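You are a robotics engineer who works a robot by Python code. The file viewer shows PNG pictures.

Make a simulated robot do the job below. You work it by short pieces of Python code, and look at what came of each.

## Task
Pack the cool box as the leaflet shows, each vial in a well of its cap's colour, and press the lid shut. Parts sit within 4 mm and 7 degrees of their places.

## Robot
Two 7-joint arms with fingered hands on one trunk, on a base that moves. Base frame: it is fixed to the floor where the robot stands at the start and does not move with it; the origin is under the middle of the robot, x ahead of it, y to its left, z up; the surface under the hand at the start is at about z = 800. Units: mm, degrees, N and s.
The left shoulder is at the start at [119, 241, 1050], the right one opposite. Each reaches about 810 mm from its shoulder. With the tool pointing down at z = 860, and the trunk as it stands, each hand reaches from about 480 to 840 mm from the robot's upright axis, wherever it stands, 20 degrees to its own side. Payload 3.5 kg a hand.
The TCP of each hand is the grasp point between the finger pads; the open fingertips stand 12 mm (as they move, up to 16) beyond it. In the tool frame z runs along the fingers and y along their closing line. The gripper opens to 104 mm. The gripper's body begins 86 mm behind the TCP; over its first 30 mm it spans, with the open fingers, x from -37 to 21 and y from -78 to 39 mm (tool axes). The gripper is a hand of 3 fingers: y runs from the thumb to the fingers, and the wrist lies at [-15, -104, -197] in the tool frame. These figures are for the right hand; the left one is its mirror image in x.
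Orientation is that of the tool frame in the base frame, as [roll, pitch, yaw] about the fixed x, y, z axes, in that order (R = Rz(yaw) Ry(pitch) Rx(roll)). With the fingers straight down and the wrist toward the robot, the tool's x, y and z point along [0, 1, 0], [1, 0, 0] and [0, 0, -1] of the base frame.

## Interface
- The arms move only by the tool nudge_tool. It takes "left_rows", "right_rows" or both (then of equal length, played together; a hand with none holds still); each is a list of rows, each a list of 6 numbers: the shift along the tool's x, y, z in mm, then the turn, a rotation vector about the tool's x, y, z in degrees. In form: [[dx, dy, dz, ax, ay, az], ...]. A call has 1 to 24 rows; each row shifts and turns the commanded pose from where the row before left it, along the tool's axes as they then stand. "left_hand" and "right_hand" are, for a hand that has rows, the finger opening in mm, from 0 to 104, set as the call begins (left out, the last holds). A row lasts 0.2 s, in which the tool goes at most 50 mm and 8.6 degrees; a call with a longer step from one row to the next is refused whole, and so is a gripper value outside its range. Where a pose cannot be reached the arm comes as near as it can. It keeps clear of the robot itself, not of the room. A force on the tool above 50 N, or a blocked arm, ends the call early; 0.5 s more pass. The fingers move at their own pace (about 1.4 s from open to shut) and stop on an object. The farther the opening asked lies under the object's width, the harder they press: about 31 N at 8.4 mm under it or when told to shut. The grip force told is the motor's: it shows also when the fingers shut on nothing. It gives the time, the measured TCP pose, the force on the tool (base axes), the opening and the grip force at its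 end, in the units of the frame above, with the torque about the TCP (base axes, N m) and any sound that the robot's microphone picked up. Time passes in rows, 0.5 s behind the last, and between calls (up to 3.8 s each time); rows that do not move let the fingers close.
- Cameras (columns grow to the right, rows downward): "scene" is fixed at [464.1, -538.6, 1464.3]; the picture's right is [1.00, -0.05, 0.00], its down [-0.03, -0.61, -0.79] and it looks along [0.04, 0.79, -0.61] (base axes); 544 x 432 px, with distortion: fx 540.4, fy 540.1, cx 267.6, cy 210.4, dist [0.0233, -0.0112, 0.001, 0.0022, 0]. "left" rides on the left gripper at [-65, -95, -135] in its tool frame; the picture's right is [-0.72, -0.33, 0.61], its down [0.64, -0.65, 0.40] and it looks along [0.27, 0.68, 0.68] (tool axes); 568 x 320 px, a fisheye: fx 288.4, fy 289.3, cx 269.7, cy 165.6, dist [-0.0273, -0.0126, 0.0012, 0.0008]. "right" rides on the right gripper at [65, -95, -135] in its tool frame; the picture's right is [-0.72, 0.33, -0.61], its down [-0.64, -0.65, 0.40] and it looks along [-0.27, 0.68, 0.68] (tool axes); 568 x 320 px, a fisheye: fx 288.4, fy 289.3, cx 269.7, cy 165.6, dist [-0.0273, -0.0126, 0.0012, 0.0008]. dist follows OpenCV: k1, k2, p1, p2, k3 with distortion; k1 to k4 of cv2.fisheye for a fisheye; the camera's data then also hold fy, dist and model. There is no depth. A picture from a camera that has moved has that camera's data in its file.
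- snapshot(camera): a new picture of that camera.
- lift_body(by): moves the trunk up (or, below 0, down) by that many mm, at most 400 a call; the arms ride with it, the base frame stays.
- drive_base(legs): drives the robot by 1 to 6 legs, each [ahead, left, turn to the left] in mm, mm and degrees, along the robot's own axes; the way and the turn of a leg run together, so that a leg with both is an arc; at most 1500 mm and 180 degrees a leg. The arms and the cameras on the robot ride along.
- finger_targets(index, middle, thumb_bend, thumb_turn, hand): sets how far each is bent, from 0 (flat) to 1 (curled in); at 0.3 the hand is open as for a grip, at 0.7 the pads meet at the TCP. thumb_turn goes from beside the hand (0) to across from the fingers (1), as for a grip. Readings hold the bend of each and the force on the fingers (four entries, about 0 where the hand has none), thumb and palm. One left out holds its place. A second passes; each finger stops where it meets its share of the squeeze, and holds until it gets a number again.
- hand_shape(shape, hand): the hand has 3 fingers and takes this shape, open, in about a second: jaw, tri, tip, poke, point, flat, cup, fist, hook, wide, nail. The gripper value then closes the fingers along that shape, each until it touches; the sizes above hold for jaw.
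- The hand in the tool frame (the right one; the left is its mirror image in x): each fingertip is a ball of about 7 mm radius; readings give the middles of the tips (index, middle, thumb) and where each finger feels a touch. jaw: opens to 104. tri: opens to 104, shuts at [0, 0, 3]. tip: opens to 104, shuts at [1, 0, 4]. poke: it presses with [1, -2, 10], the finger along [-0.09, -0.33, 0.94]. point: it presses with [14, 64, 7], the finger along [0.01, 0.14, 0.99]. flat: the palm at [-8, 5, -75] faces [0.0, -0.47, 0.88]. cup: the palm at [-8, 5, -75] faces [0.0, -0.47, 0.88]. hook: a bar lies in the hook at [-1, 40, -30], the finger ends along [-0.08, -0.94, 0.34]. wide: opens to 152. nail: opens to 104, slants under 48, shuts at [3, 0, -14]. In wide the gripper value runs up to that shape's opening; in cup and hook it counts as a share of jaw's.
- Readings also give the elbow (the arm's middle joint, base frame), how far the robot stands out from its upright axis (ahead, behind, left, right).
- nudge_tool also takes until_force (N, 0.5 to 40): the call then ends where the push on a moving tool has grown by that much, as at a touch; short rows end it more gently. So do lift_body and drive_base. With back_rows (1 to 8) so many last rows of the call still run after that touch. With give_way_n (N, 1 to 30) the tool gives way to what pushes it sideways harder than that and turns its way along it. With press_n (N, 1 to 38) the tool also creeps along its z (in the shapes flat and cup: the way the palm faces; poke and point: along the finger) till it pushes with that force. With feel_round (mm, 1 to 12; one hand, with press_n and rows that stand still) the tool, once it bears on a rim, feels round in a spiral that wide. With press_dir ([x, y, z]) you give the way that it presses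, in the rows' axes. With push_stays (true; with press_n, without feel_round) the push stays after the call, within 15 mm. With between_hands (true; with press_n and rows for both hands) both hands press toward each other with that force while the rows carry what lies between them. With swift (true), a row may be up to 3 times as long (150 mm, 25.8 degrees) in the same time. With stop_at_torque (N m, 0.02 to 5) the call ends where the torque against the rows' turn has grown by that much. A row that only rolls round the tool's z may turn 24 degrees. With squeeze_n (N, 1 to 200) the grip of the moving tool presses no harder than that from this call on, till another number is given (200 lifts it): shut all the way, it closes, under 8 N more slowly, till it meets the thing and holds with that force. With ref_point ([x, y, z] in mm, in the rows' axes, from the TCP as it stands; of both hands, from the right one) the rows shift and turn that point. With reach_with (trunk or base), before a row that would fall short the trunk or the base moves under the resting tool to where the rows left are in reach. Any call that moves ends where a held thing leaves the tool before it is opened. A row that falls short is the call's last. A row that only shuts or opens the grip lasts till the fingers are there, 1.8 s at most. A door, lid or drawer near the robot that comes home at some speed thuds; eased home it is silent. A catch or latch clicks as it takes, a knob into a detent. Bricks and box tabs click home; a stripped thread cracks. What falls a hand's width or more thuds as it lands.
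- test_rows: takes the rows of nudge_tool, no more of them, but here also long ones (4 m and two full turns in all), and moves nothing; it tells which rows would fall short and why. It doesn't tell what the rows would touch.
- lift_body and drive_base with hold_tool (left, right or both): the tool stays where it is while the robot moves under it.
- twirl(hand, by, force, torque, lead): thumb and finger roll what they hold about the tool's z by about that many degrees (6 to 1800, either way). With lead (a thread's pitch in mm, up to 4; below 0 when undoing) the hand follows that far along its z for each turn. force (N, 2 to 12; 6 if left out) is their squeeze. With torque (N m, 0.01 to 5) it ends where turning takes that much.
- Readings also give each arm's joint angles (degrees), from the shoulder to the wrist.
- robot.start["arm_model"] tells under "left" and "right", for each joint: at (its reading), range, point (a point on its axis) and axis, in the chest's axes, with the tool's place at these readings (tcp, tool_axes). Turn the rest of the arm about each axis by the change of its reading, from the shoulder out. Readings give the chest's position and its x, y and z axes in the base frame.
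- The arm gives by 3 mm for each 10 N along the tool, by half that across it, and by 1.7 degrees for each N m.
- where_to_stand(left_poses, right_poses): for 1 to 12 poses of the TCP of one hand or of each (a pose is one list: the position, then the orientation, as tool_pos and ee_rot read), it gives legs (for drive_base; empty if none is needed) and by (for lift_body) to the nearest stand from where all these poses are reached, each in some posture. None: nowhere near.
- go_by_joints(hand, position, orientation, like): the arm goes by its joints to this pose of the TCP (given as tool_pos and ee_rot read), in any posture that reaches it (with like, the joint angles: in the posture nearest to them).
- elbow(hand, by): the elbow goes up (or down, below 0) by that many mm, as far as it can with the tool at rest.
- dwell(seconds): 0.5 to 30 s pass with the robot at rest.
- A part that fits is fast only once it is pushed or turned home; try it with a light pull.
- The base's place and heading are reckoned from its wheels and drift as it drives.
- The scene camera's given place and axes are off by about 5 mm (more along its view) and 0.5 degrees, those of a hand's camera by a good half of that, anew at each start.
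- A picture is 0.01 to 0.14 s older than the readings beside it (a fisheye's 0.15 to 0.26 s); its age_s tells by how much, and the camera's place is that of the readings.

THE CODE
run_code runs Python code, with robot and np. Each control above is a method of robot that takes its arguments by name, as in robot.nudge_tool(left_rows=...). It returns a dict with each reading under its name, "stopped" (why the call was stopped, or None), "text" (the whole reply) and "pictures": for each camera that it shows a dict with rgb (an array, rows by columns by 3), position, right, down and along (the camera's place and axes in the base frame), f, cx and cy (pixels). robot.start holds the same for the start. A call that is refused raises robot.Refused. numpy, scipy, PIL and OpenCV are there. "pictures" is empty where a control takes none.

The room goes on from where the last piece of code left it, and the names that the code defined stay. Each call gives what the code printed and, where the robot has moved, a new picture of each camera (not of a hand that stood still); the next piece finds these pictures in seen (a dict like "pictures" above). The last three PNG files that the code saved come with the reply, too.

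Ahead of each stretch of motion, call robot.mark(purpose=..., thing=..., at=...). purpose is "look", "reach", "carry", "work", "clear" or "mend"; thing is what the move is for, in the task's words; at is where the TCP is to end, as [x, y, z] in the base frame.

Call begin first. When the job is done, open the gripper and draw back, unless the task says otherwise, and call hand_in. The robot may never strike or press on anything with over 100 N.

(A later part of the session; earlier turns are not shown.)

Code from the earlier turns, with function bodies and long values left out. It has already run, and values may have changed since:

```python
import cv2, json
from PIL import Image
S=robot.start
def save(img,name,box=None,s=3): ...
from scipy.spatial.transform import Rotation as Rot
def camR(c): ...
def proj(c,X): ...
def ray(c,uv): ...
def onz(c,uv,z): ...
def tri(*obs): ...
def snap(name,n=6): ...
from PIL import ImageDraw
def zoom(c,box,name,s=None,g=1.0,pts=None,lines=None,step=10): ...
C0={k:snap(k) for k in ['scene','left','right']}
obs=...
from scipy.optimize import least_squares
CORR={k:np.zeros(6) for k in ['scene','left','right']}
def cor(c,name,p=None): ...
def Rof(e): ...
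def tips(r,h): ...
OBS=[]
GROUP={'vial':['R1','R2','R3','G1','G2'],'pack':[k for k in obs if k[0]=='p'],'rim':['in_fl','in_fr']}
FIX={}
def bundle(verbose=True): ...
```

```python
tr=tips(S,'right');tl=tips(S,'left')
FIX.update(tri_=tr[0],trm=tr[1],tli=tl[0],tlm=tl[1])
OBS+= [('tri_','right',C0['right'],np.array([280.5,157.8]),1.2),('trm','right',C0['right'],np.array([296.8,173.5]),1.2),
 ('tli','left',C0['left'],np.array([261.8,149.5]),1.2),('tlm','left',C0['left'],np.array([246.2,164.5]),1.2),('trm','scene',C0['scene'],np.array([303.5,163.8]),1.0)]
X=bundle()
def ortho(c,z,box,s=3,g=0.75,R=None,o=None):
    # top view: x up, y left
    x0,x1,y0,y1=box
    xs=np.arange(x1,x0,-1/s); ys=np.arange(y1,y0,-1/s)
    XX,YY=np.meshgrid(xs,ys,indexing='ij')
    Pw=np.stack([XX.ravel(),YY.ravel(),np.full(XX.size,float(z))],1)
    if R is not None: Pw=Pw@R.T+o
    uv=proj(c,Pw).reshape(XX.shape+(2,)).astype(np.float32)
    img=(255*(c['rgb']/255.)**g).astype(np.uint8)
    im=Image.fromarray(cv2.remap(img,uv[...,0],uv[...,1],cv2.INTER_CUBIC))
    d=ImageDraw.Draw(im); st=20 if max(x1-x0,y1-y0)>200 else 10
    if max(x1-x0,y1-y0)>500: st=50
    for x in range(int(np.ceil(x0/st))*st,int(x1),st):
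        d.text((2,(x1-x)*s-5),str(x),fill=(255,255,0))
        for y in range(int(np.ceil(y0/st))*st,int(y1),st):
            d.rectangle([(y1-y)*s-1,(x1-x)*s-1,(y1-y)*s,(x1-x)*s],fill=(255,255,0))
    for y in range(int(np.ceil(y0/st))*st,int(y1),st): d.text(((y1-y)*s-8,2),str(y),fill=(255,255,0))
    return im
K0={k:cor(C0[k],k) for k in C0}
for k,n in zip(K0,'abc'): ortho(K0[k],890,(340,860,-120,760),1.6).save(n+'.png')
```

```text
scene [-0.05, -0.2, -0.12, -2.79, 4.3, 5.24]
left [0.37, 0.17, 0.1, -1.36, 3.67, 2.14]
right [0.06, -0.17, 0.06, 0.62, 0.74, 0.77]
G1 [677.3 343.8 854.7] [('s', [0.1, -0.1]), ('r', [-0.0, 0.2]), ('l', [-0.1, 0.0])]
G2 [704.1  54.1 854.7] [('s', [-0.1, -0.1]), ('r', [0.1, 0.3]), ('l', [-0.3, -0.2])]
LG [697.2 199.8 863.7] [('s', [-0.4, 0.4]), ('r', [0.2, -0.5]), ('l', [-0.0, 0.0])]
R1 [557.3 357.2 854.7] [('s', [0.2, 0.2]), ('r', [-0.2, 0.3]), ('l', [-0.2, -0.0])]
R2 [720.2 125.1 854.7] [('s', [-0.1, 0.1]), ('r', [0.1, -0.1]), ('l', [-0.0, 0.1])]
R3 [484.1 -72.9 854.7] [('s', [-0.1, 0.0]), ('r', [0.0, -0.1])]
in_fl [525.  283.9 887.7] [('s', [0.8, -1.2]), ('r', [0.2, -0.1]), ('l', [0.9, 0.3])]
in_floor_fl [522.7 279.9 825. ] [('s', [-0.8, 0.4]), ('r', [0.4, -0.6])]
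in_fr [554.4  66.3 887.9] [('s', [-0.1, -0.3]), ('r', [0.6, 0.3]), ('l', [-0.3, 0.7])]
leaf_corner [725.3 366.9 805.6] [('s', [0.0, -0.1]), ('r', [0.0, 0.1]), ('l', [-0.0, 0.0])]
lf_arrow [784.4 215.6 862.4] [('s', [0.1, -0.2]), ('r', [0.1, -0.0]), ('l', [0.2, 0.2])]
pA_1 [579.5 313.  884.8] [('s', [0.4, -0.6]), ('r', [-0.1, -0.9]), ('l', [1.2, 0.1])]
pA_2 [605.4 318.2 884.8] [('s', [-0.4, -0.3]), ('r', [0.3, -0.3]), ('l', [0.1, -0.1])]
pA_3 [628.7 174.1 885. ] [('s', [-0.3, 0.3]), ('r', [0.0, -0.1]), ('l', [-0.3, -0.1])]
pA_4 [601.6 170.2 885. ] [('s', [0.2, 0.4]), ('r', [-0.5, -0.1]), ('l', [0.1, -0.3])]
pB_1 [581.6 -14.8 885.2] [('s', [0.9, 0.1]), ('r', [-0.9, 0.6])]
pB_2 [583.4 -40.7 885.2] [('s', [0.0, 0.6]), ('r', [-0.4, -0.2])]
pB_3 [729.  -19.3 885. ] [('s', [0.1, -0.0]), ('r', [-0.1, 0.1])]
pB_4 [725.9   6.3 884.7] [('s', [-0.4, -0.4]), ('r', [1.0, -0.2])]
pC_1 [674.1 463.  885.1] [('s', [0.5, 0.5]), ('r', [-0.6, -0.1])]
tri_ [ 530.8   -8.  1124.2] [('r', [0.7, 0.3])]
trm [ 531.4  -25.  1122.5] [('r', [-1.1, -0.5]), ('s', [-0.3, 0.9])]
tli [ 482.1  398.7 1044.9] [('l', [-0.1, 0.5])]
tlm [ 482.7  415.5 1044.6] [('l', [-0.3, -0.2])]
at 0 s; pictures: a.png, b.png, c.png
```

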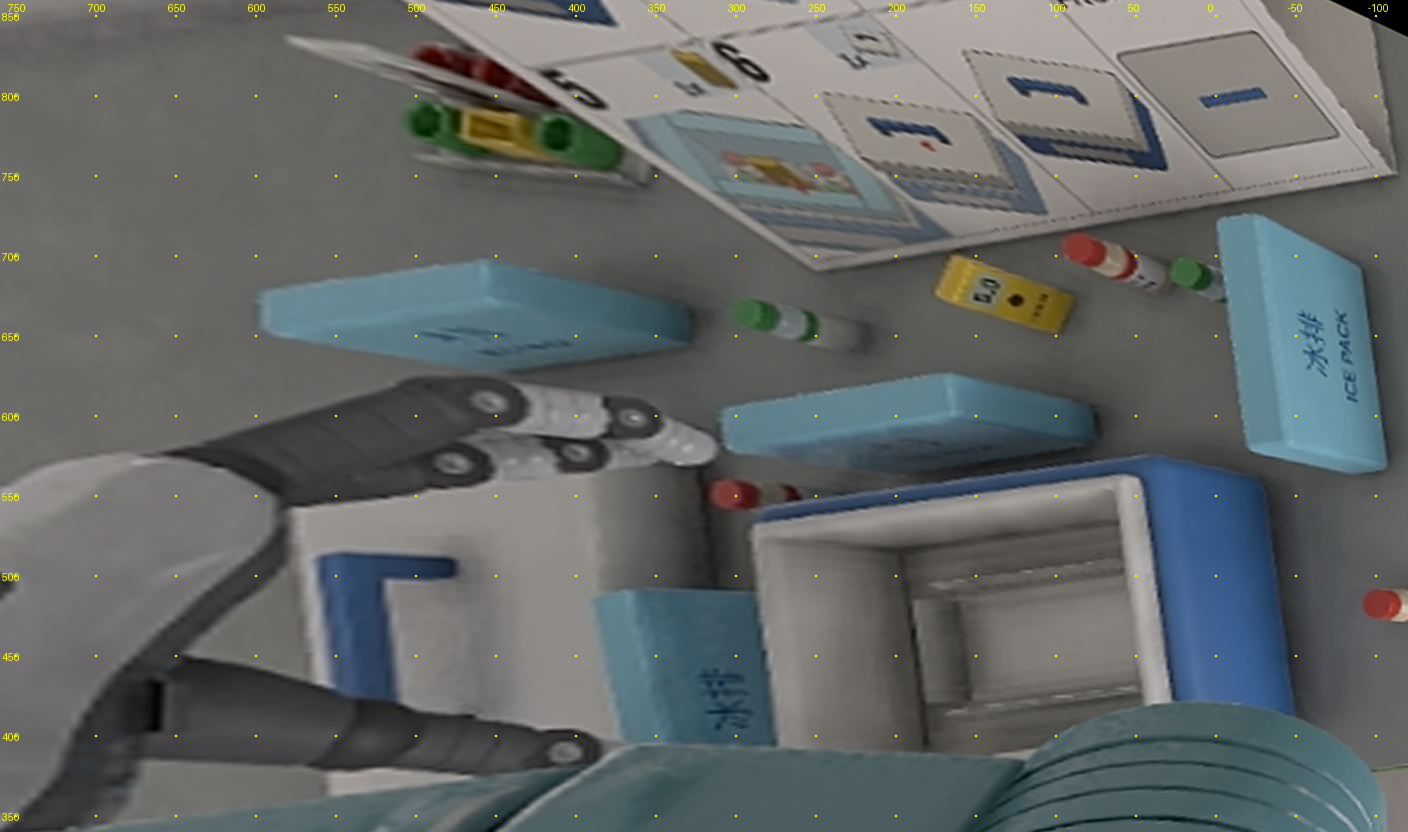

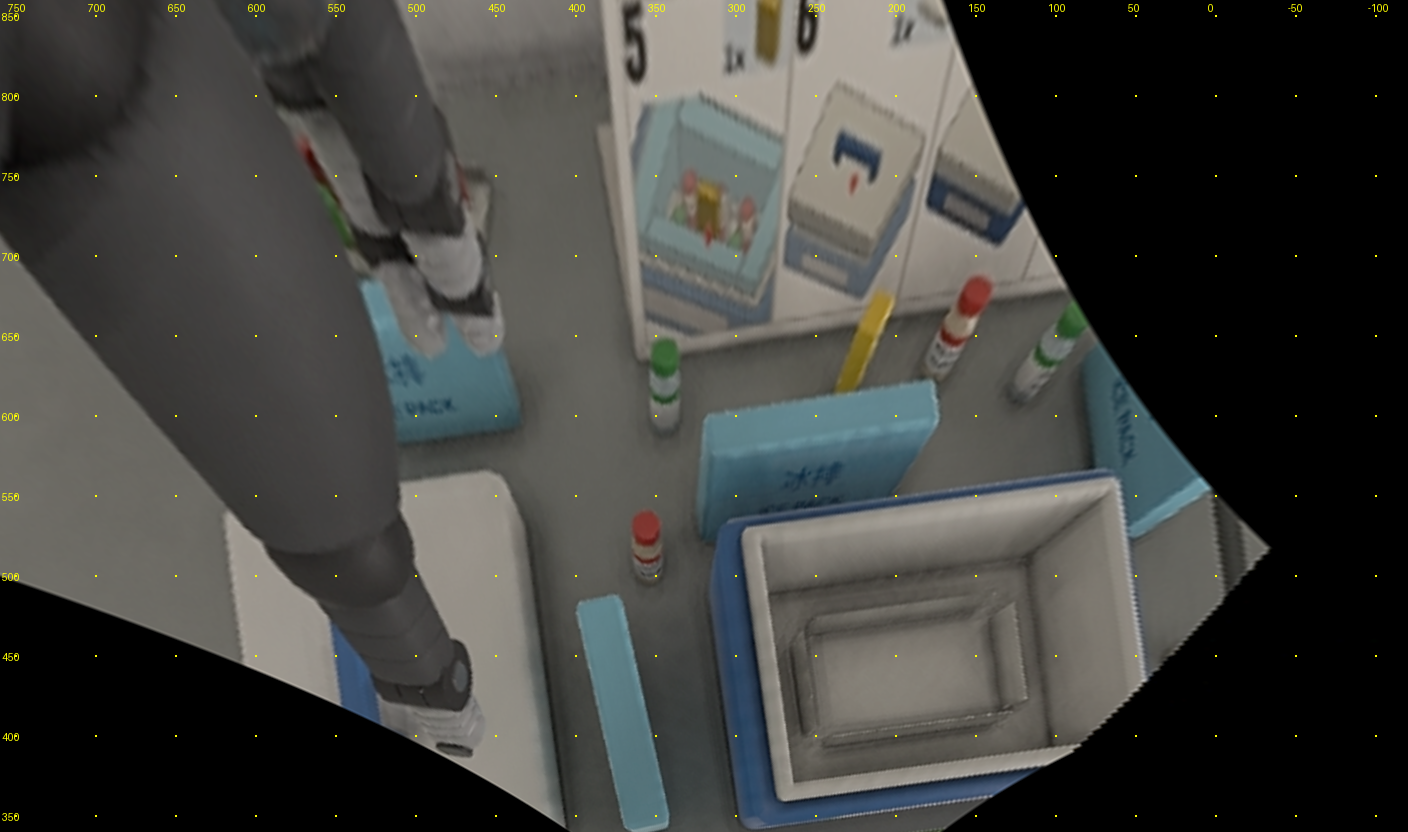

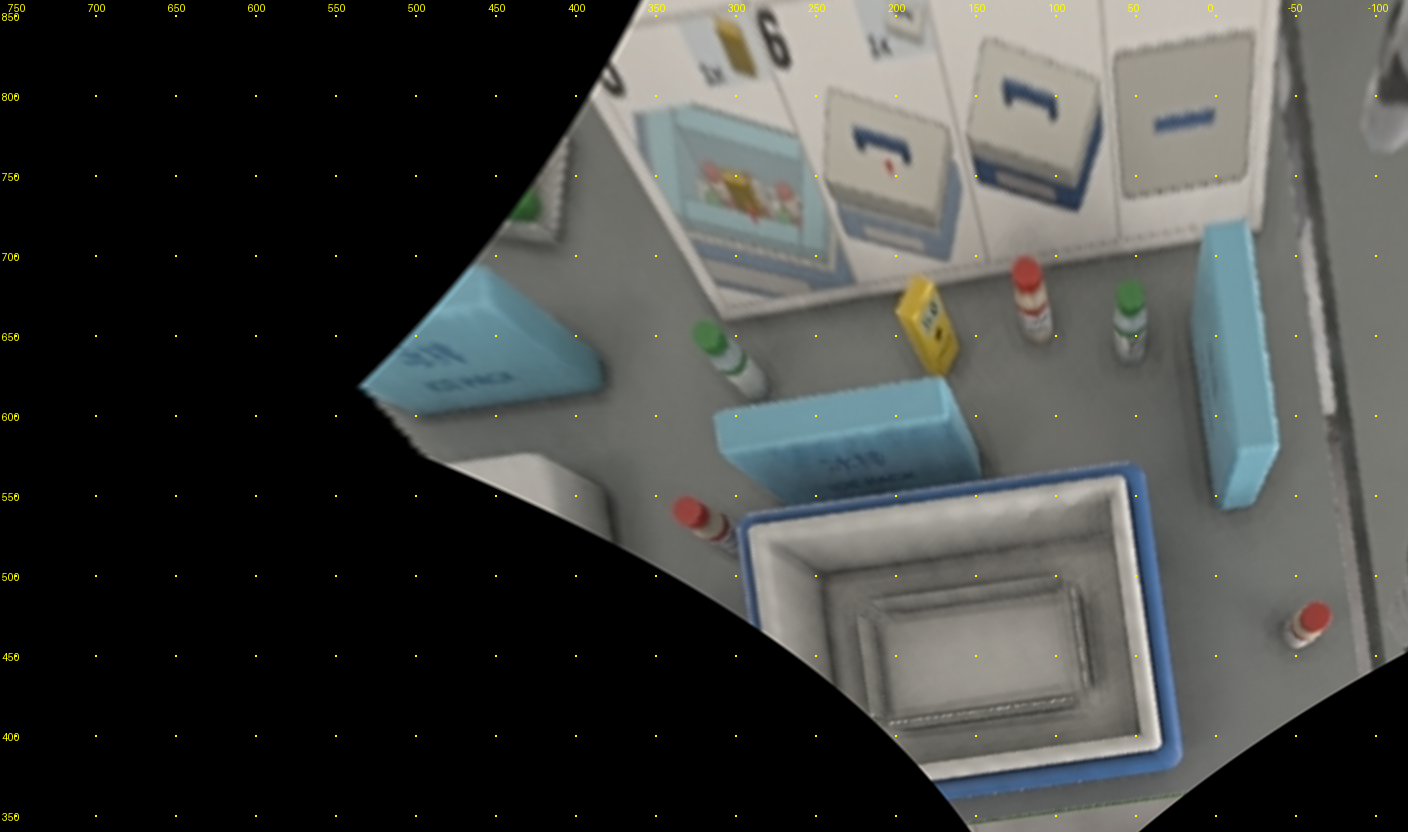

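```python
def Rz(a): return Rot.from_euler('z',a,degrees=True).as_matrix()
def side(ims,name):
    W=sum(i.width for i in ims);H=max(i.height for i in ims)
    o=Image.new('RGB',(W,H));x=0
    for i in ims: o.paste(i,(x,0));x+=i.width
    o.save(name)
def stack(ims,name):
    W=max(i.width for i in ims);H=sum(i.height for i in ims)
    o=Image.new('RGB',(W,H));y=0
    for i in ims: o.paste(i,(0,y));y+=i.height
    o.save(name)
BY=7.7; BO=np.array([464.,165.,0])
for z,n in [(888,'a'),(815,'b'),(830,'c')]:
    stack([ortho(K0[k],z,(-105,105,-140,140),3.2,R=Rz(BY),o=BO) for k in ['left','right']],n+'.png')
```

```text
at 0 s; pictures: a.png, b.png, c.png
```

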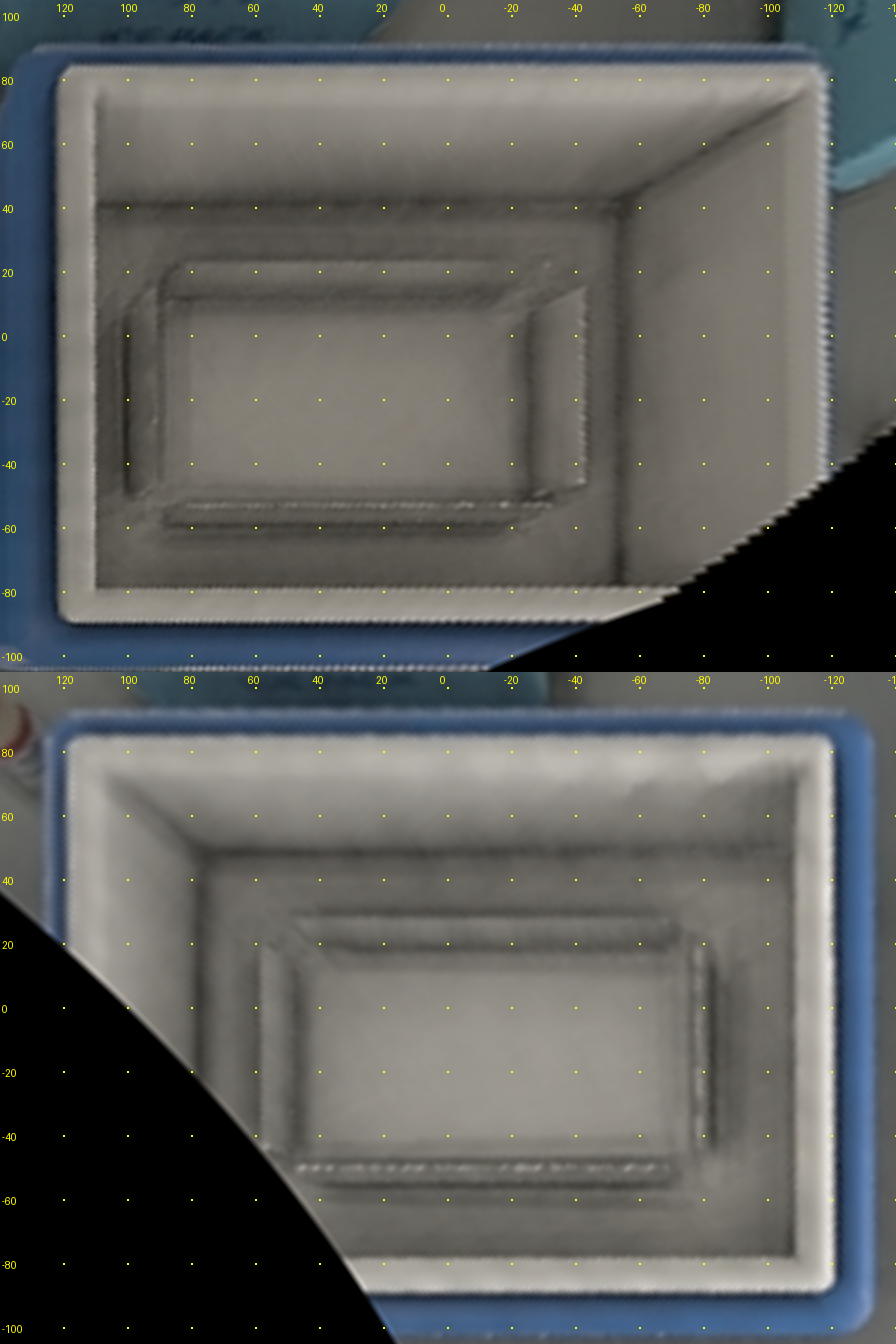

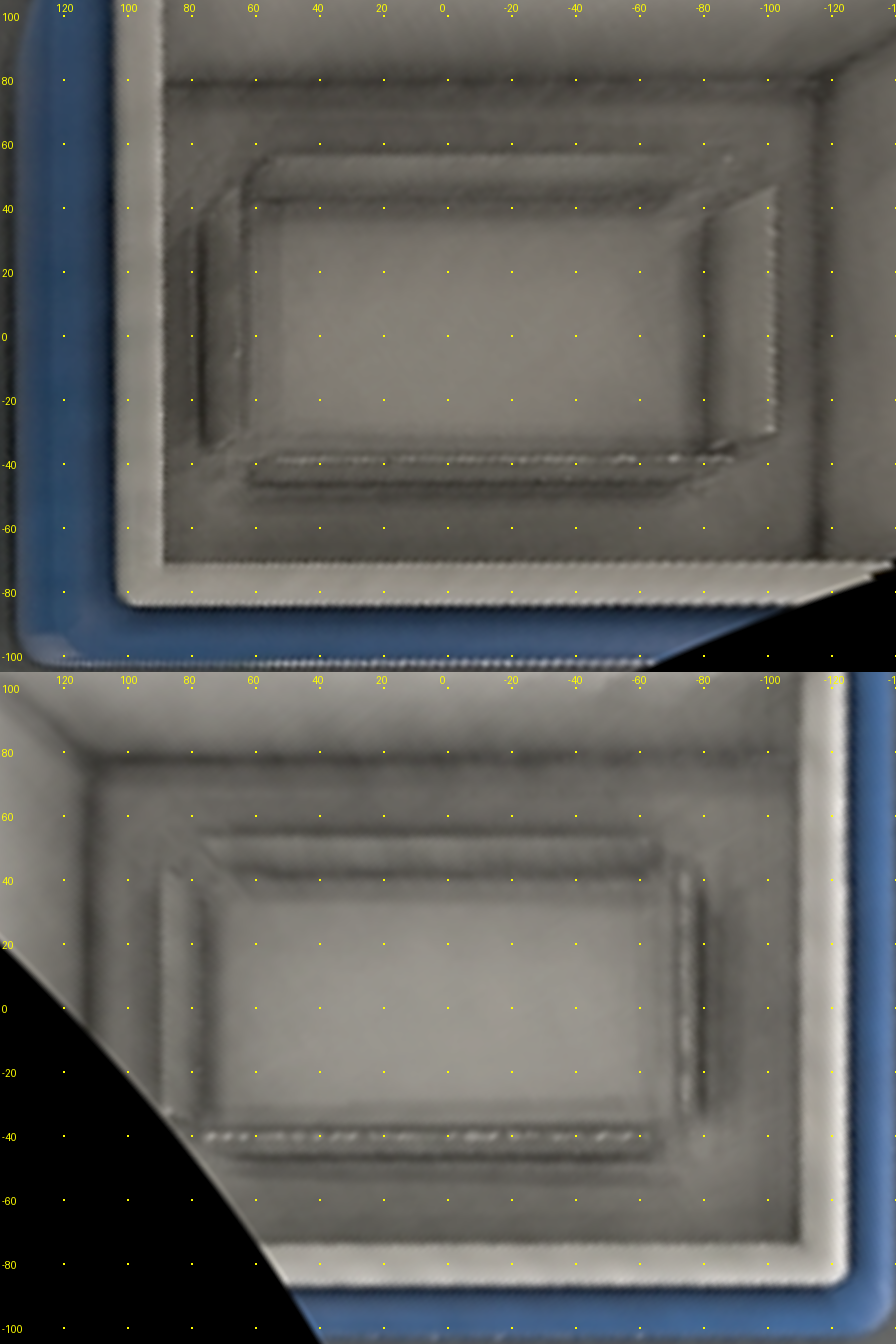

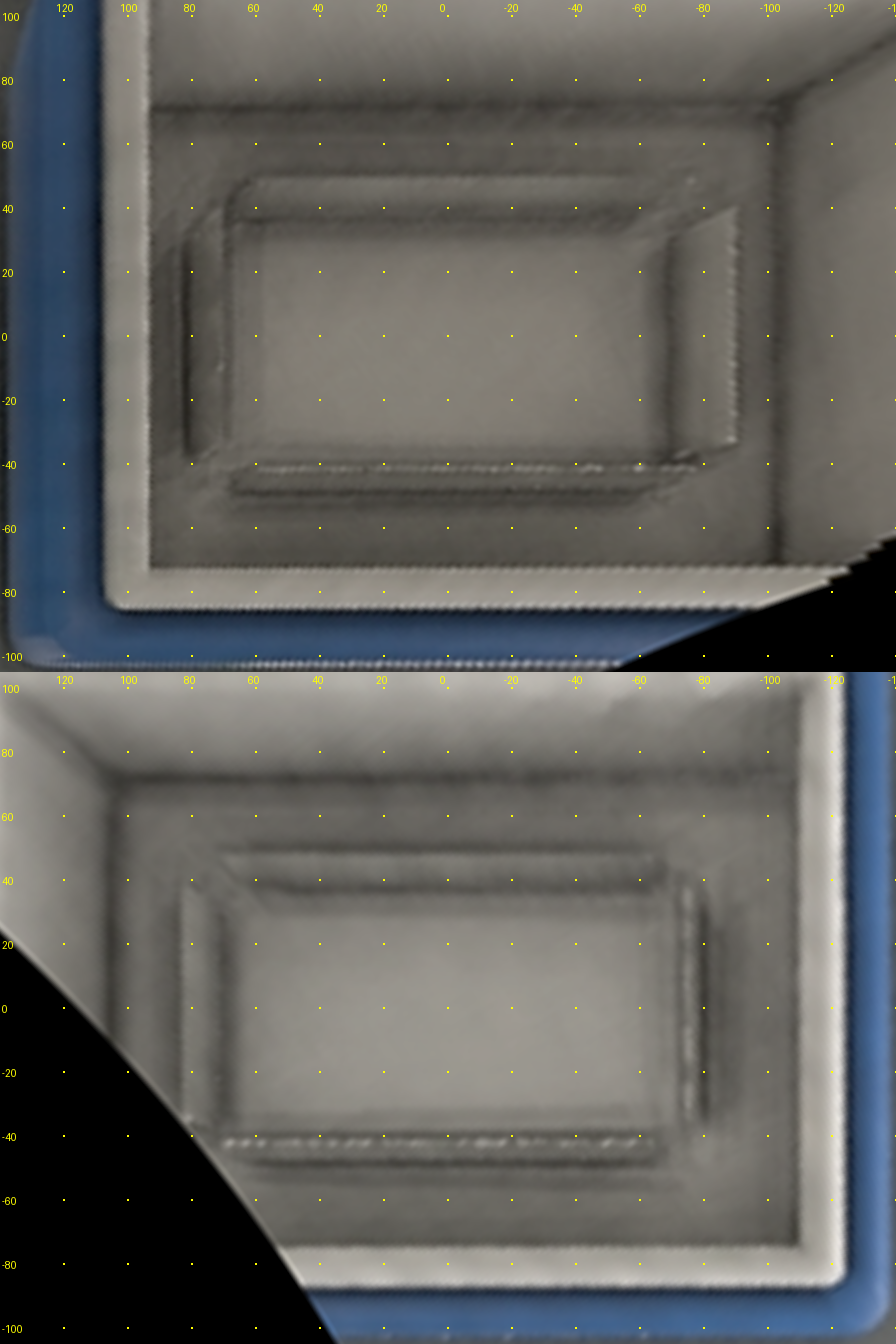

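```python
a,_=tri((K0['scene'],(369.3,187)),(K0['right'],(80.3,47.5)),(K0['left'],(315,114.5)))
b,e1=tri((K0['scene'],(476,349.5)),(K0['right'],(234,154.5)))
c_,e2=tri((K0['scene'],(464,61)),(K0['left'],(193.5,13)))
print(a,b,c_,e1,e2)
u=(b-a);W=np.linalg.norm(u);u/=W; v=(c_-a);v-=u*(v@u);H=np.linalg.norm(v);v/=H
LEAF=(a,u,v,W,H);print(W,H,u,v)
def leaf(c,s=3):
    uu,vv=np.meshgrid(np.arange(0,W,1/s),np.arange(H,0,-1/s))
    Pw=a+uu.reshape(-1,1)*u+vv.reshape(-1,1)*v
    uv=proj(c,Pw).reshape(uu.shape+(2,)).astype(np.float32)
    return Image.fromarray(cv2.remap(c['rgb'],uv[...,0],uv[...,1],cv2.INTER_CUBIC))
leaf(K0['scene'],3.5).save('a.png');leaf(K0['right'],3.5).save('b.png')
BO=np.array([464.,165.,0])+Rz(7.7)@np.array([-1.3,0.3,0]);BY=7.7
def B(x,y,z): return BO+Rz(BY)@np.array([x,y,z],float)
print(BO)
def pose(p,psi): return [float(p[0]),float(p[1]),float(p[2]),180,0,float((90+psi+180)%360-180)]
tests={'A pick':([603.8,243.9,880],9),'A place':(B(61,0,901),7.7),'C pick':([677,535,880],8),'C place':(B(-61,0,901),7.7),
'rack':([790,540,870],8),'rack place':(B(0,0,890),7.7)}
for k,(p,psi) in tests.items():
    for h in ['left','right']:
        r=robot.where_to_stand(**{h+'_poses':[pose(p,psi)]}); print(k,h,r['text'][:200])
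```

```text
[725.3 366.9 805.7] [798.2 -46.4 799.8] [ 874.   392.1 1064.6] [array([-0.4,  0.4]), array([ 0.2, -0.3])] [array([ 0.1, -0.4]), array([0.3, 0.1])]
419.6704989746242 299.65118423980385 [ 0.2 -1.  -0. ] [0.5 0.1 0.9]
[462.7 165.1   0. ]
A pick left legs: []
by: 0.0
A pick right legs: [[75.0, 150.0, 0.0]]
by: 0.0
A place left legs: []
by: 0.0
A place right legs: [[0.0, 75.0, 0.0]]
by: 0.0
C pick left legs: [[75.0, 75.0, 0.0]]
by: 0.0
C pick right legs: [[75.0, 375.0, 0.0], [0.0, 0.0, 15.0]]
by: 0.0
C place left legs: []
by: 100.0
C place right legs: []
by: 0.0
rack left legs: [[75.0, 150.0, 0.0], [0.0, 0.0, -15.0]]
by: 0.0
rack right legs: [[75.0, 225.0, 0.0], [0.0, 0.0, 60.0]]
by: 0.0
rack place left legs: []
by: 0.0
rack place right legs: []
by: 0.0
at 0 s; pictures: scene, a.png, b.png
```

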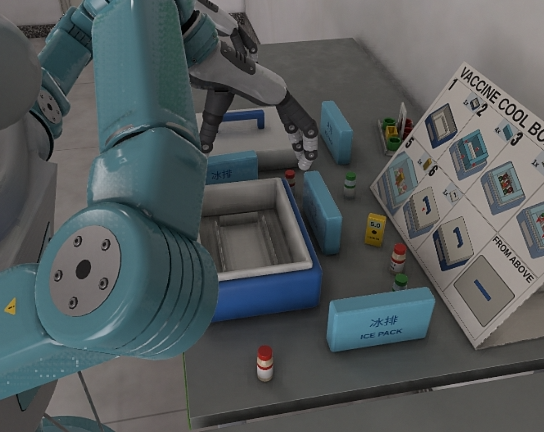

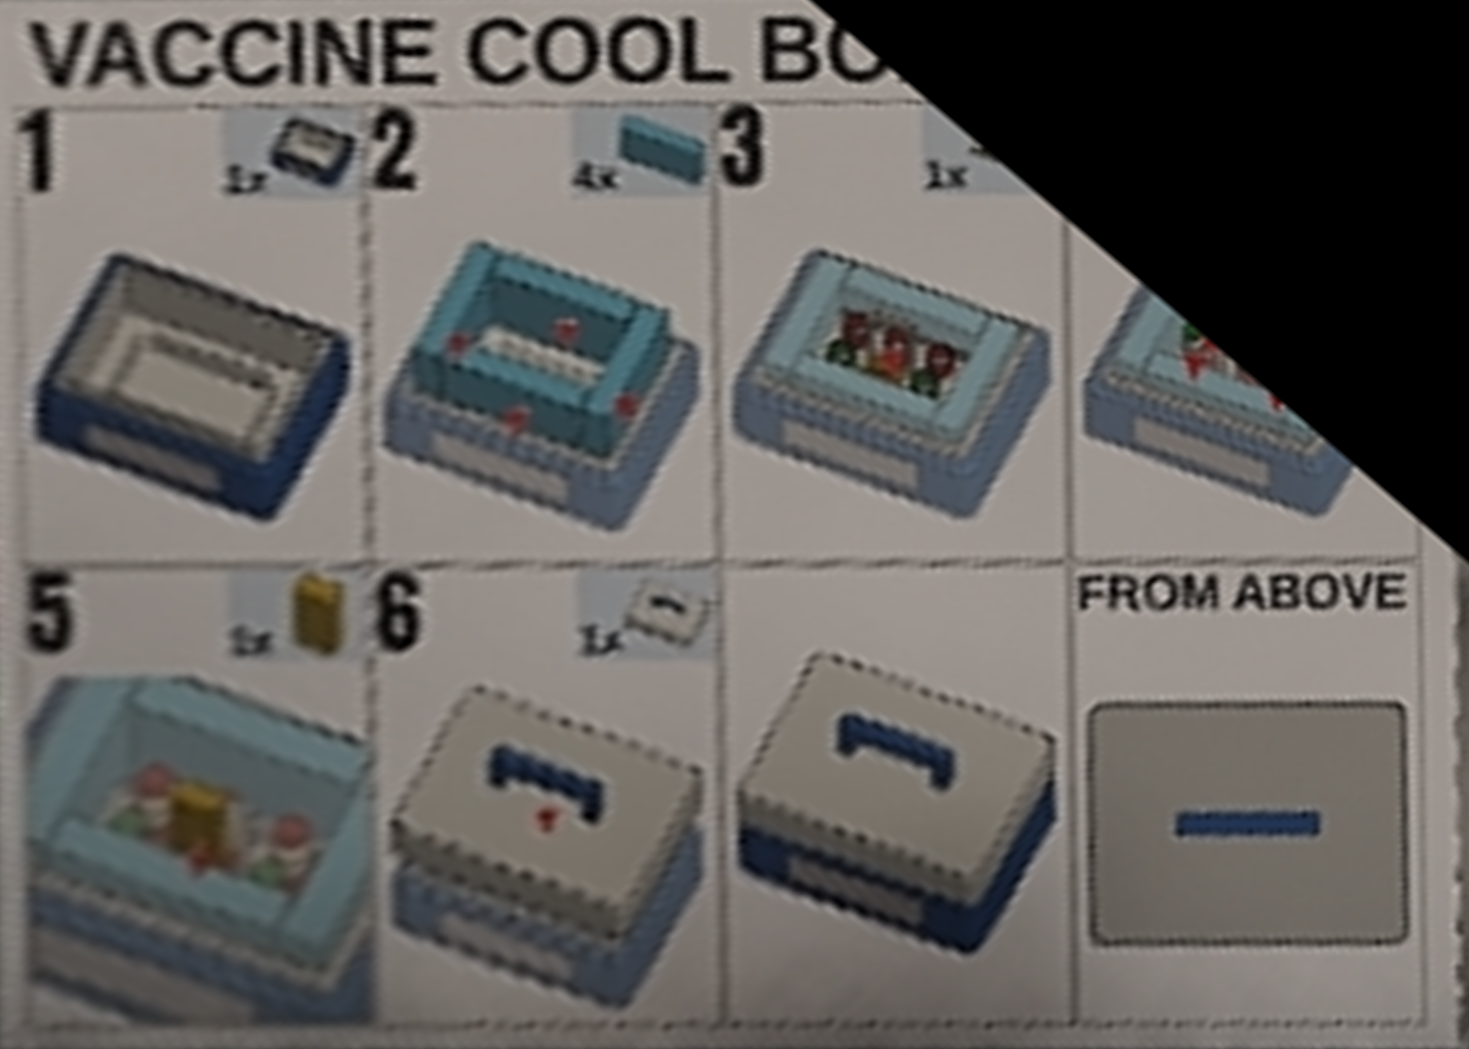

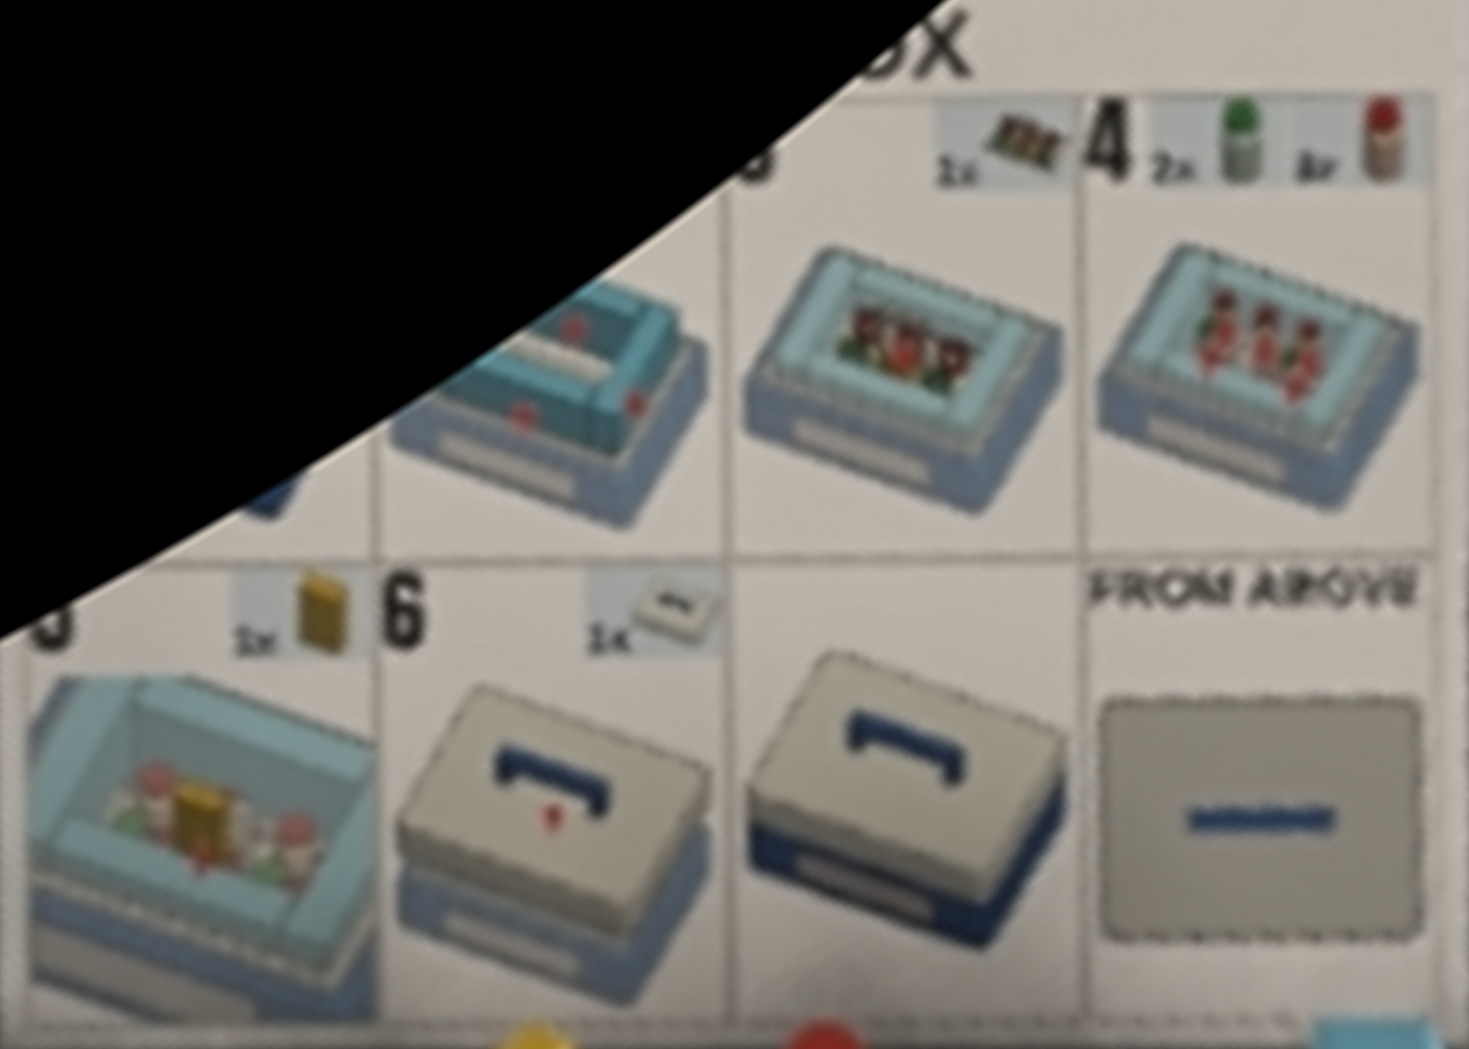

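```python
AM=S['arm_model']
def chest(r): return np.array(r['chest position']),np.array(r['chest axes']).T
def fk(h,q,full=False):
    m=AM[h];R=np.eye(3);t=np.zeros(3);pts=[];ax=[]
    for i in range(7):
        a=np.array(m['axis'][i]);a=a/np.linalg.norm(a);p=np.array(m['point'][i])
        pts.append(R@p+t);ax.append(R@a)
        th=np.radians(q[i]-m['at'][i]);K=np.array([[0,-a[2],a[1]],[a[2],0,-a[0]],[-a[1],a[0],0]])
        Ri=np.eye(3)+np.sin(th)*K+(1-np.cos(th))*K@K
        t=t+R@(p-Ri@p);R=R@Ri
    P_=R@np.array(m['tcp'])+t;Rt=R@np.array(m['tool_axes']).T
    return (P_,Rt,np.array(pts),np.array(ax)) if full else (P_,Rt)
def ik(h,p,R,ch,q0,it=80,center=0.0):
    cp,cR=ch;pc=cR.T@(np.array(p)-cp);Rc=cR.T@R
    rg=np.array(AM[h]['range']);q=np.array(q0,float);lo=rg[:,0]+2;hi=rg[:,1]-2
    for k in range(it):
        P_,Rt,pts,ax=fk(h,q,True)
        e=np.r_[pc-P_,200*Rot.from_matrix(Rc@Rt.T).as_rotvec()]
        if np.linalg.norm(e)<0.3 and (center==0 or k>30): break
        J=np.vstack([np.cross(ax,P_-pts).T,200*ax.T])
        w=np.ones(7)
        for _ in range(3):
            Jw=J*w;Jp=Jw.T@np.linalg.inv(Jw@Jw.T+100*np.eye(6));dq=Jp@e
            if center and k<25:
                u=(q-rg.mean(1))/(rg[:,1]-rg[:,0])*2
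                dq=dq+w*((np.eye(7)-Jp@Jw)@(-center*u**5))
            dq=np.degrees(dq)
            bad=((q>=hi)&(dq>0))|((q<=lo)&(dq<0))
            if not bad.any(): break
            w[bad]=0
        n=np.abs(dq).max()
        if n>15: dq*=15/n
        q=np.clip(q+dq,lo,hi)
    return q,np.linalg.norm(e)
def Rpsi(psi): return Rof([180,0,90+psi])
ch0=chest(S)
print(ch0[1]@fk('left',S['left_joint angles'])[0]+ch0[0])
def shifted(ch,dx,dy,th=0): return (Rz(th)@ch[0]+np.array([dx,dy,0]),Rz(th)@ch[1])
T={'left':{'A pick':([603.8,243.9,880],9),'A place':(B(61,0,901),7.7),'A hover':(B(61,0,1000),7.7),'D pick':([415,370,880],-78.5),'D place':(B(0,94,901),-82.3),'D hov':(B(0,94,1000),-82.3),
'C pick':([677,535,880],8),'C place':(B(-61,0,901),7.7),'C hov':(B(-61,0,1000),7.7),'rack':([790,540,875],8),'rack place':(B(0,0,895),7.7),'rack hov':(B(0,0,1000),7.7),
'G1':([677,344,850],-82),'R1':([557,357,850],-82),'R2':([720,125,850],-20),'G2':([704,54,850],-20),'LG':([697,200,858],-20),'v place':(B(20,40,875),-82),'v place2':(B(-20,40,875),-82),'v place3':(B(-20,-40,875),-82),'lid':([440,530,880],-82),'lid place':(B(0,0,960),8)},
'right':{'B pick':([655,-17,880],98),'B place':(B(0,-94,901),98),'B hov':(B(0,-94,1000),98),'R3':([484,-73,850],98),'G2':([704,54,850],60),'R2':([720,125,850],60),'LG':([697,200,858],60),'v place':(B(20,0,875),98),'v place2':(B(-20,-40,875),98),'A pick':([603.8,243.9,880],9),'A place':(B(61,0,901),7.7)}}
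for stand in [(0,0,0),(75,150,0),(50,100,0)]:
  print(stand)
  for h in T:
    for k,(p,psi) in T[h].items():
        q,e=ik(h,p,Rpsi(psi),shifted(ch0,*stand),S[h+'_joint angles'],center=0.5)
        print('  ',h,k,np.round(q).astype(int),round(e))
```

```text
[ 424.   405.2 1047.5]
(0, 0, 0)
   left A pick [-39 135  49 110  70 -57  81] 0
   left A place [-36 139  57 127  70 -69  97] 0
   left A hover [-25 138  63 120  87 -74  83] 0
   left D pick [ 10  82  17 112 118 -83 -57] 0
   left D place [ 75  70 -43 116 111 -81 -38] 0
   left D hov [-25 112  60 109 137 -73 -46] 0
   left C pick [-48 125  45  55 115 -43   1] 0
   left C place [-27 145  60 142  83 -74 111] 29
   left C hov [-12 137  67 142  98 -77 100] 0
   left rack [-64 145  40  22 143 -39 -16] 42
   left rack place [-34 138  58 140  69 -74 108] 0
   left rack hov [-19 137  64 132  91 -76  92] 0
   left G1 [-64 145  56  34 156 -78 -94] 17
   left R1 [ 83  60 -54  77 109 -88 -67] 0
   left R2 [-64 145  72  84  75 -41  40] 38
   left G2 [-64 145  73  93  65 -39  54] 69
   left LG [-55 145  60  79  93 -40  27] 0
   left v place [ 77  59 -49 114 103 -78 -33] 0
   left v place2 [ 74  64 -47 123 103 -75 -28] 0
   left v place3 [-42 130  56 122 120 -38 -28] 0
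   left lid [  69   81  -40   69  118 -103  -89] 0
   left lid place [-24 137  62 136  83 -75  98] 0
   right B pick [ 124    4 -145   46 -162  -63  -98] 49
   right B place [ 120   27  -96  109  -94   48 -170] 105
   right B hov [  92   16  -47   99  -95   89 -170] 119
   right R3 [ 148   25 -145  126 -100    4 -170] 67
   right G2 [ 107    9  -93   63 -101   46 -170] 67
   right R2 [ 114   -4 -113   47  -82   35 -170] 84
   right LG [ 106  -15  -92   40 -102   43 -170] 65
   right v place [ 127    8 -110   92  -85   33 -170] 122
   right v place2 [ 111   15  -91  104  -98   50 -170] 79
   right A pick [ 113  -21  -96   50 -116   69 -104] 63
   right A place [ 123  -16  -98   76 -108   78  -92] 0
(75, 150, 0)
   left A pick [-64 145  85 123  60 -88  98] 14
   left A place [-50 145  80 133  74 -88 120] 93
   left A hover [-53 145 103 128  82 -99 108] 77
   left D pick [ 42  80 -16 142 109 -70 -24] 8
   left D place [-33 127  56 138 114 -37 -11] 0
   left D hov [-30 125  74 130 130 -54 -13] 0
   left C pick [-26 121  32 103  78 -45  54] 0
   left C place [-41 145  82 142  89 -84 134] 135
   left C hov [-31 145 100 140 100 -87 129] 104
   left rack [-49 137  47  68  97 -42  33] 0
   left rack place [-47 145  79 142  77 -85 129] 98
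   left rack hov [-41 145  99 134  91 -94 121] 94
   left G1 [-59 138  65  78 137 -57 -63] 0
   left R1 [ 74  59 -50 113 101 -76 -35] 0
   left R2 [-64 145  74 106  56 -41  69] 96
   left G2 [-64 145  75 107  58 -35  70] 144
   left LG [-64 145  77 104  63 -52  62] 35
   left v place [-42 139  60 131 104 -32  -1] 0
   left v place2 [-40 140  60 139  94 -31  14] 0
   left v place3 [-64 145  83 133  82 -44  21] 24
   left lid [-15  74  47 118 118 -91 -59] 0
   left lid place [-42 145  92 139  86 -87 120] 79
   right B pick [ 147   37 -145  119 -111   11 -170] 123
   right B place [ 158   35 -136  140  -88   19 -170] 60
   right B hov [  85   17  -27  124  -82  113 -170] 42
   right R3 [ 150   49 -145  142 -107   30 -170] 105
   right G2 [ 127   35 -120   94  -87   33 -170] 52
   right R2 [ 109   26  -95   84  -98   48 -170] 45
   right LG [ 117   14 -105   77  -85   42 -170] 25
   right v place [ 135   28 -115  125  -88   31 -170] 47
   right v place2 [ 127   38 -107  136  -93   40 -170] 42
   right A pick [ 122    0 -101   95 -113   76  -88] 0
   right A place [ 130   11 -100  122 -109   83  -73] 0
(50, 100, 0)
   left A pick [-46 145  62 119  67 -71  98] 0
   left A place [-64 145  91 133  64 -94 104] 48
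   left A hover [ -54  145  101  125   80 -101  100] 37
   left D pick [ 11  81  16 135 112 -74 -35] 0
   left D place [ 82  61 -51 133 102 -74 -14] 0
   left D hov [-28 119  68 125 133 -60 -25] 0
   left C pick [-30 121  32  91  88 -41  39] 0
   left C place [-44 145  82 142  87 -88 127] 86
   left C hov [-34 145  98 141  99 -93 122] 55
   left rack [-57 139  53  48 109 -44  13] 0
   left rack place [-49 145  79 142  73 -88 121] 48
   left rack hov [ -48  145  102  134   88 -101  111] 40
   left G1 [-62 138  67  65 140 -65 -72] 0
   left R1 [ 74  61 -49 103 105 -79 -46] 0
   left R2 [-64 145  74  99  61 -42  61] 71
   left G2 [-64 145  74 105  55 -39  70] 114
   left LG [-64 145  77  96  68 -52  51] 14
   left v place [-41 131  56 127 116 -36 -20] 0
   left v place2 [-36 130  53 136 108 -33 -10] 0
   left v place3 [-47 145  66 129  97 -34   9] 0
   left lid [-11  79  41 104 119 -94 -69] 0
   left lid place [-45 145  91 138  84 -92 114] 37
   right B pick [ 145   29 -145  112 -107    5 -170] 117
   right B place [ 132   37 -108  130  -89   40 -170] 58
   right B hov [  93   21  -42  117  -82   98 -170] 56
   right R3 [ 150   45 -145  140 -108   23 -170] 85
   right G2 [ 116   29 -106   84  -93   41 -170] 53
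   right R2 [ 109   17  -94   72  -98   47 -170] 60
   right LG [ 117    3 -109   64  -81   40 -170] 44
   right v place [ 131   22 -112  115  -87   32 -170] 69
   right v place2 [ 133   28 -113  125  -87   32 -170] 46
   right A pick [ 120  -10 -100   78 -112   75  -95] 0
   right A place [ 128    3 -100  109 -109   81  -78] 0
at 0 s; pictures: none, as the robot has not moved
```

```python
import time
qL=S['left_joint angles']
T={'left':{'D pick':([415,370,880],-78.5),'D place':(B(0,94,901),-82.3),'D hov':(B(0,94,1000),-82.3),
'C pick':([677,535,880],8),'rack':([790,540,875],8),'rack place':(B(0,0,895),7.7),'rack hov':(B(0,0,1000),7.7),'C place':(B(-61,0,901),7.7),'A place':(B(61,0,901),7.7),'A pick':([603.8,243.9,880],9),
'G1':([677,344,850],-30),'R1':([557,357,850],-50),'v place':(B(20,40,875),-82),'v place2':(B(-20,40,875),-82),'lid':([440,530,880],-82),'lid place':(B(0,0,960),8)},
'right':{'B pick':([655,-17,880],98),'B place':(B(0,-94,901),98),'B hov':(B(0,-94,1000),98),'R3':([484,-73,850],70),'G2':([704,54,850],60),'R2':([720,125,850],60),'LG':([697,200,858],60),'v place':(B(20,0,875),98),'v place2':(B(-20,-40,875),98),'A pick':([603.8,243.9,880],9),'A place':(B(61,0,901),7.7),'C place':(B(-61,0,901),7.7)}}
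t0=time.time()
for stand in [(0,0,0),(0,0,15),(0,0,25),(0,75,0),(0,75,10),(0,150,0),(0,150,10),(25,225,0),(50,0,20),(0,-50,30),(50,-50,30)]:
  out=[]
  for h in T:
    for k,(p,psi) in T[h].items():
        q,e=ik(h,p,Rpsi(psi),shifted(ch0,*stand),qL,center=0.5,it=50)
        if e>1: out.append(f'{h[0]}:{k}:{e:.0f}')
  print(stand,out)
print(time.time()-t0)
r=robot.where_to_stand(left_poses=[pose(*T['left'][k]) for k in ['D pick','D place','C pick','rack','rack place','C place','G1','lid','lid place','v place']],right_poses=[pose(*T['right'][k]) for k in ['B pick','B place','R3','G2','R2','LG','v place']]);print(r['text'])
```

```text
(0, 0, 0) ['l:rack:42', 'l:C place:29', 'r:B pick:90', 'r:B place:74', 'r:B hov:130', 'r:G2:136', 'r:R2:194', 'r:LG:239', 'r:v place:152', 'r:v place2:109', 'r:A pick:260', 'r:A place:225', 'r:C place:190']
(0, 0, 15) ['l:C pick:23', 'l:rack:111', 'l:rack place:28', 'l:rack hov:48', 'l:C place:36', 'l:A place:39', 'l:A pick:35', 'l:G1:43', 'l:lid place:44', 'r:G2:22', 'r:R2:73', 'r:LG:116', 'r:v place:51', 'r:v place2:15', 'r:A pick:154', 'r:A place:99', 'r:C place:171']
(0, 0, 25) ['l:D place:21', 'l:D hov:38', 'l:C pick:86', 'l:rack:182', 'l:rack place:77', 'l:rack hov:122', 'l:C place:99', 'l:A place:96', 'l:A pick:103', 'l:G1:117', 'l:R1:37', 'l:v place:56', 'l:v place2:36', 'l:lid:5', 'l:lid place:115', 'r:R2:2', 'r:LG:40', 'r:A pick:87', 'r:A place:46', 'r:C place:106']
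(0, 75, 0) ['l:rack:24', 'l:rack place:39', 'l:rack hov:20', 'l:C place:40', 'l:A place:9', 'l:lid place:22', 'r:B pick:57', 'r:B place:22', 'r:B hov:42', 'r:G2:89', 'r:R2:142', 'r:LG:181', 'r:v place:93', 'r:v place2:52', 'r:A pick:198', 'r:A place:192', 'r:C place:172']
(0, 75, 10) ['l:rack:75', 'l:rack place:56', 'l:rack hov:78', 'l:C place:86', 'l:A place:60', 'l:A pick:43', 'l:G1:25', 'l:lid place:82', 'r:G2:16', 'r:R2:64', 'r:LG:101', 'r:v place:28', 'r:A pick:129', 'r:A place:73', 'r:C place:117']
(0, 150, 0) ['l:rack:18', 'l:rack place:63', 'l:rack hov:87', 'l:C place:108', 'l:A place:59', 'l:A pick:28', 'l:lid place:89', 'r:B pick:33', 'r:G2:51', 'r:R2:96', 'r:LG:128', 'r:v place:39', 'r:A pick:140', 'r:A place:73', 'r:C place:95']
(0, 150, 10) ['l:D hov:6', 'l:rack:78', 'l:rack place:177', 'l:rack hov:142', 'l:C place:146', 'l:A place:125', 'l:A pick:89', 'l:G1:52', 'l:v place:40', 'l:v place2:30', 'l:lid place:161', 'r:R2:23', 'r:LG:51', 'r:A pick:74', 'r:A place:22', 'r:C place:50']
(25, 225, 0) ['l:rack:7', 'l:rack place:187', 'l:rack hov:149', 'l:C place:139', 'l:A place:137', 'l:A pick:71', 'l:G1:2', 'l:v place:23', 'l:v place2:22', 'l:lid place:168', 'r:B pick:3', 'r:G2:7', 'r:R2:44', 'r:LG:68', 'r:A pick:78', 'r:A place:20', 'r:C place:44']
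(50, 0, 20) ['l:C pick:15', 'l:rack:103', 'l:rack place:59', 'l:rack hov:60', 'l:C place:62', 'l:A place:50', 'l:A pick:42', 'l:G1:41', 'l:lid place:61', 'r:R3:17', 'r:R2:16', 'r:LG:62', 'r:v place:18', 'r:A pick:119', 'r:A place:89', 'r:C place:147']
(0, -50, 30) ['l:D place:39', 'l:D hov:72', 'l:C pick:126', 'l:rack:225', 'l:rack place:73', 'l:rack hov:117', 'l:C place:54', 'l:A place:98', 'l:A pick:116', 'l:G1:148', 'l:R1:66', 'l:v place:71', 'l:v place2:48', 'l:lid:43', 'l:lid place:107', 'r:R3:3', 'r:LG:38', 'r:A pick:91', 'r:A place:52', 'r:C place:127']
(50, -50, 30) ['l:D place:7', 'l:D hov:25', 'l:C pick:85', 'l:rack:181', 'l:rack place:53', 'l:rack hov:83', 'l:C place:54', 'l:A place:73', 'l:A pick:83', 'l:G1:107', 'l:R1:30', 'l:v place:40', 'l:v place2:18', 'l:lid:14', 'l:lid place:80', 'r:R3:36', 'r:LG:25', 'r:A pick:94', 'r:A place:63', 'r:C place:141']
11.867195129394531
legs: None
by: None
at 0 s; pictures: scene
```

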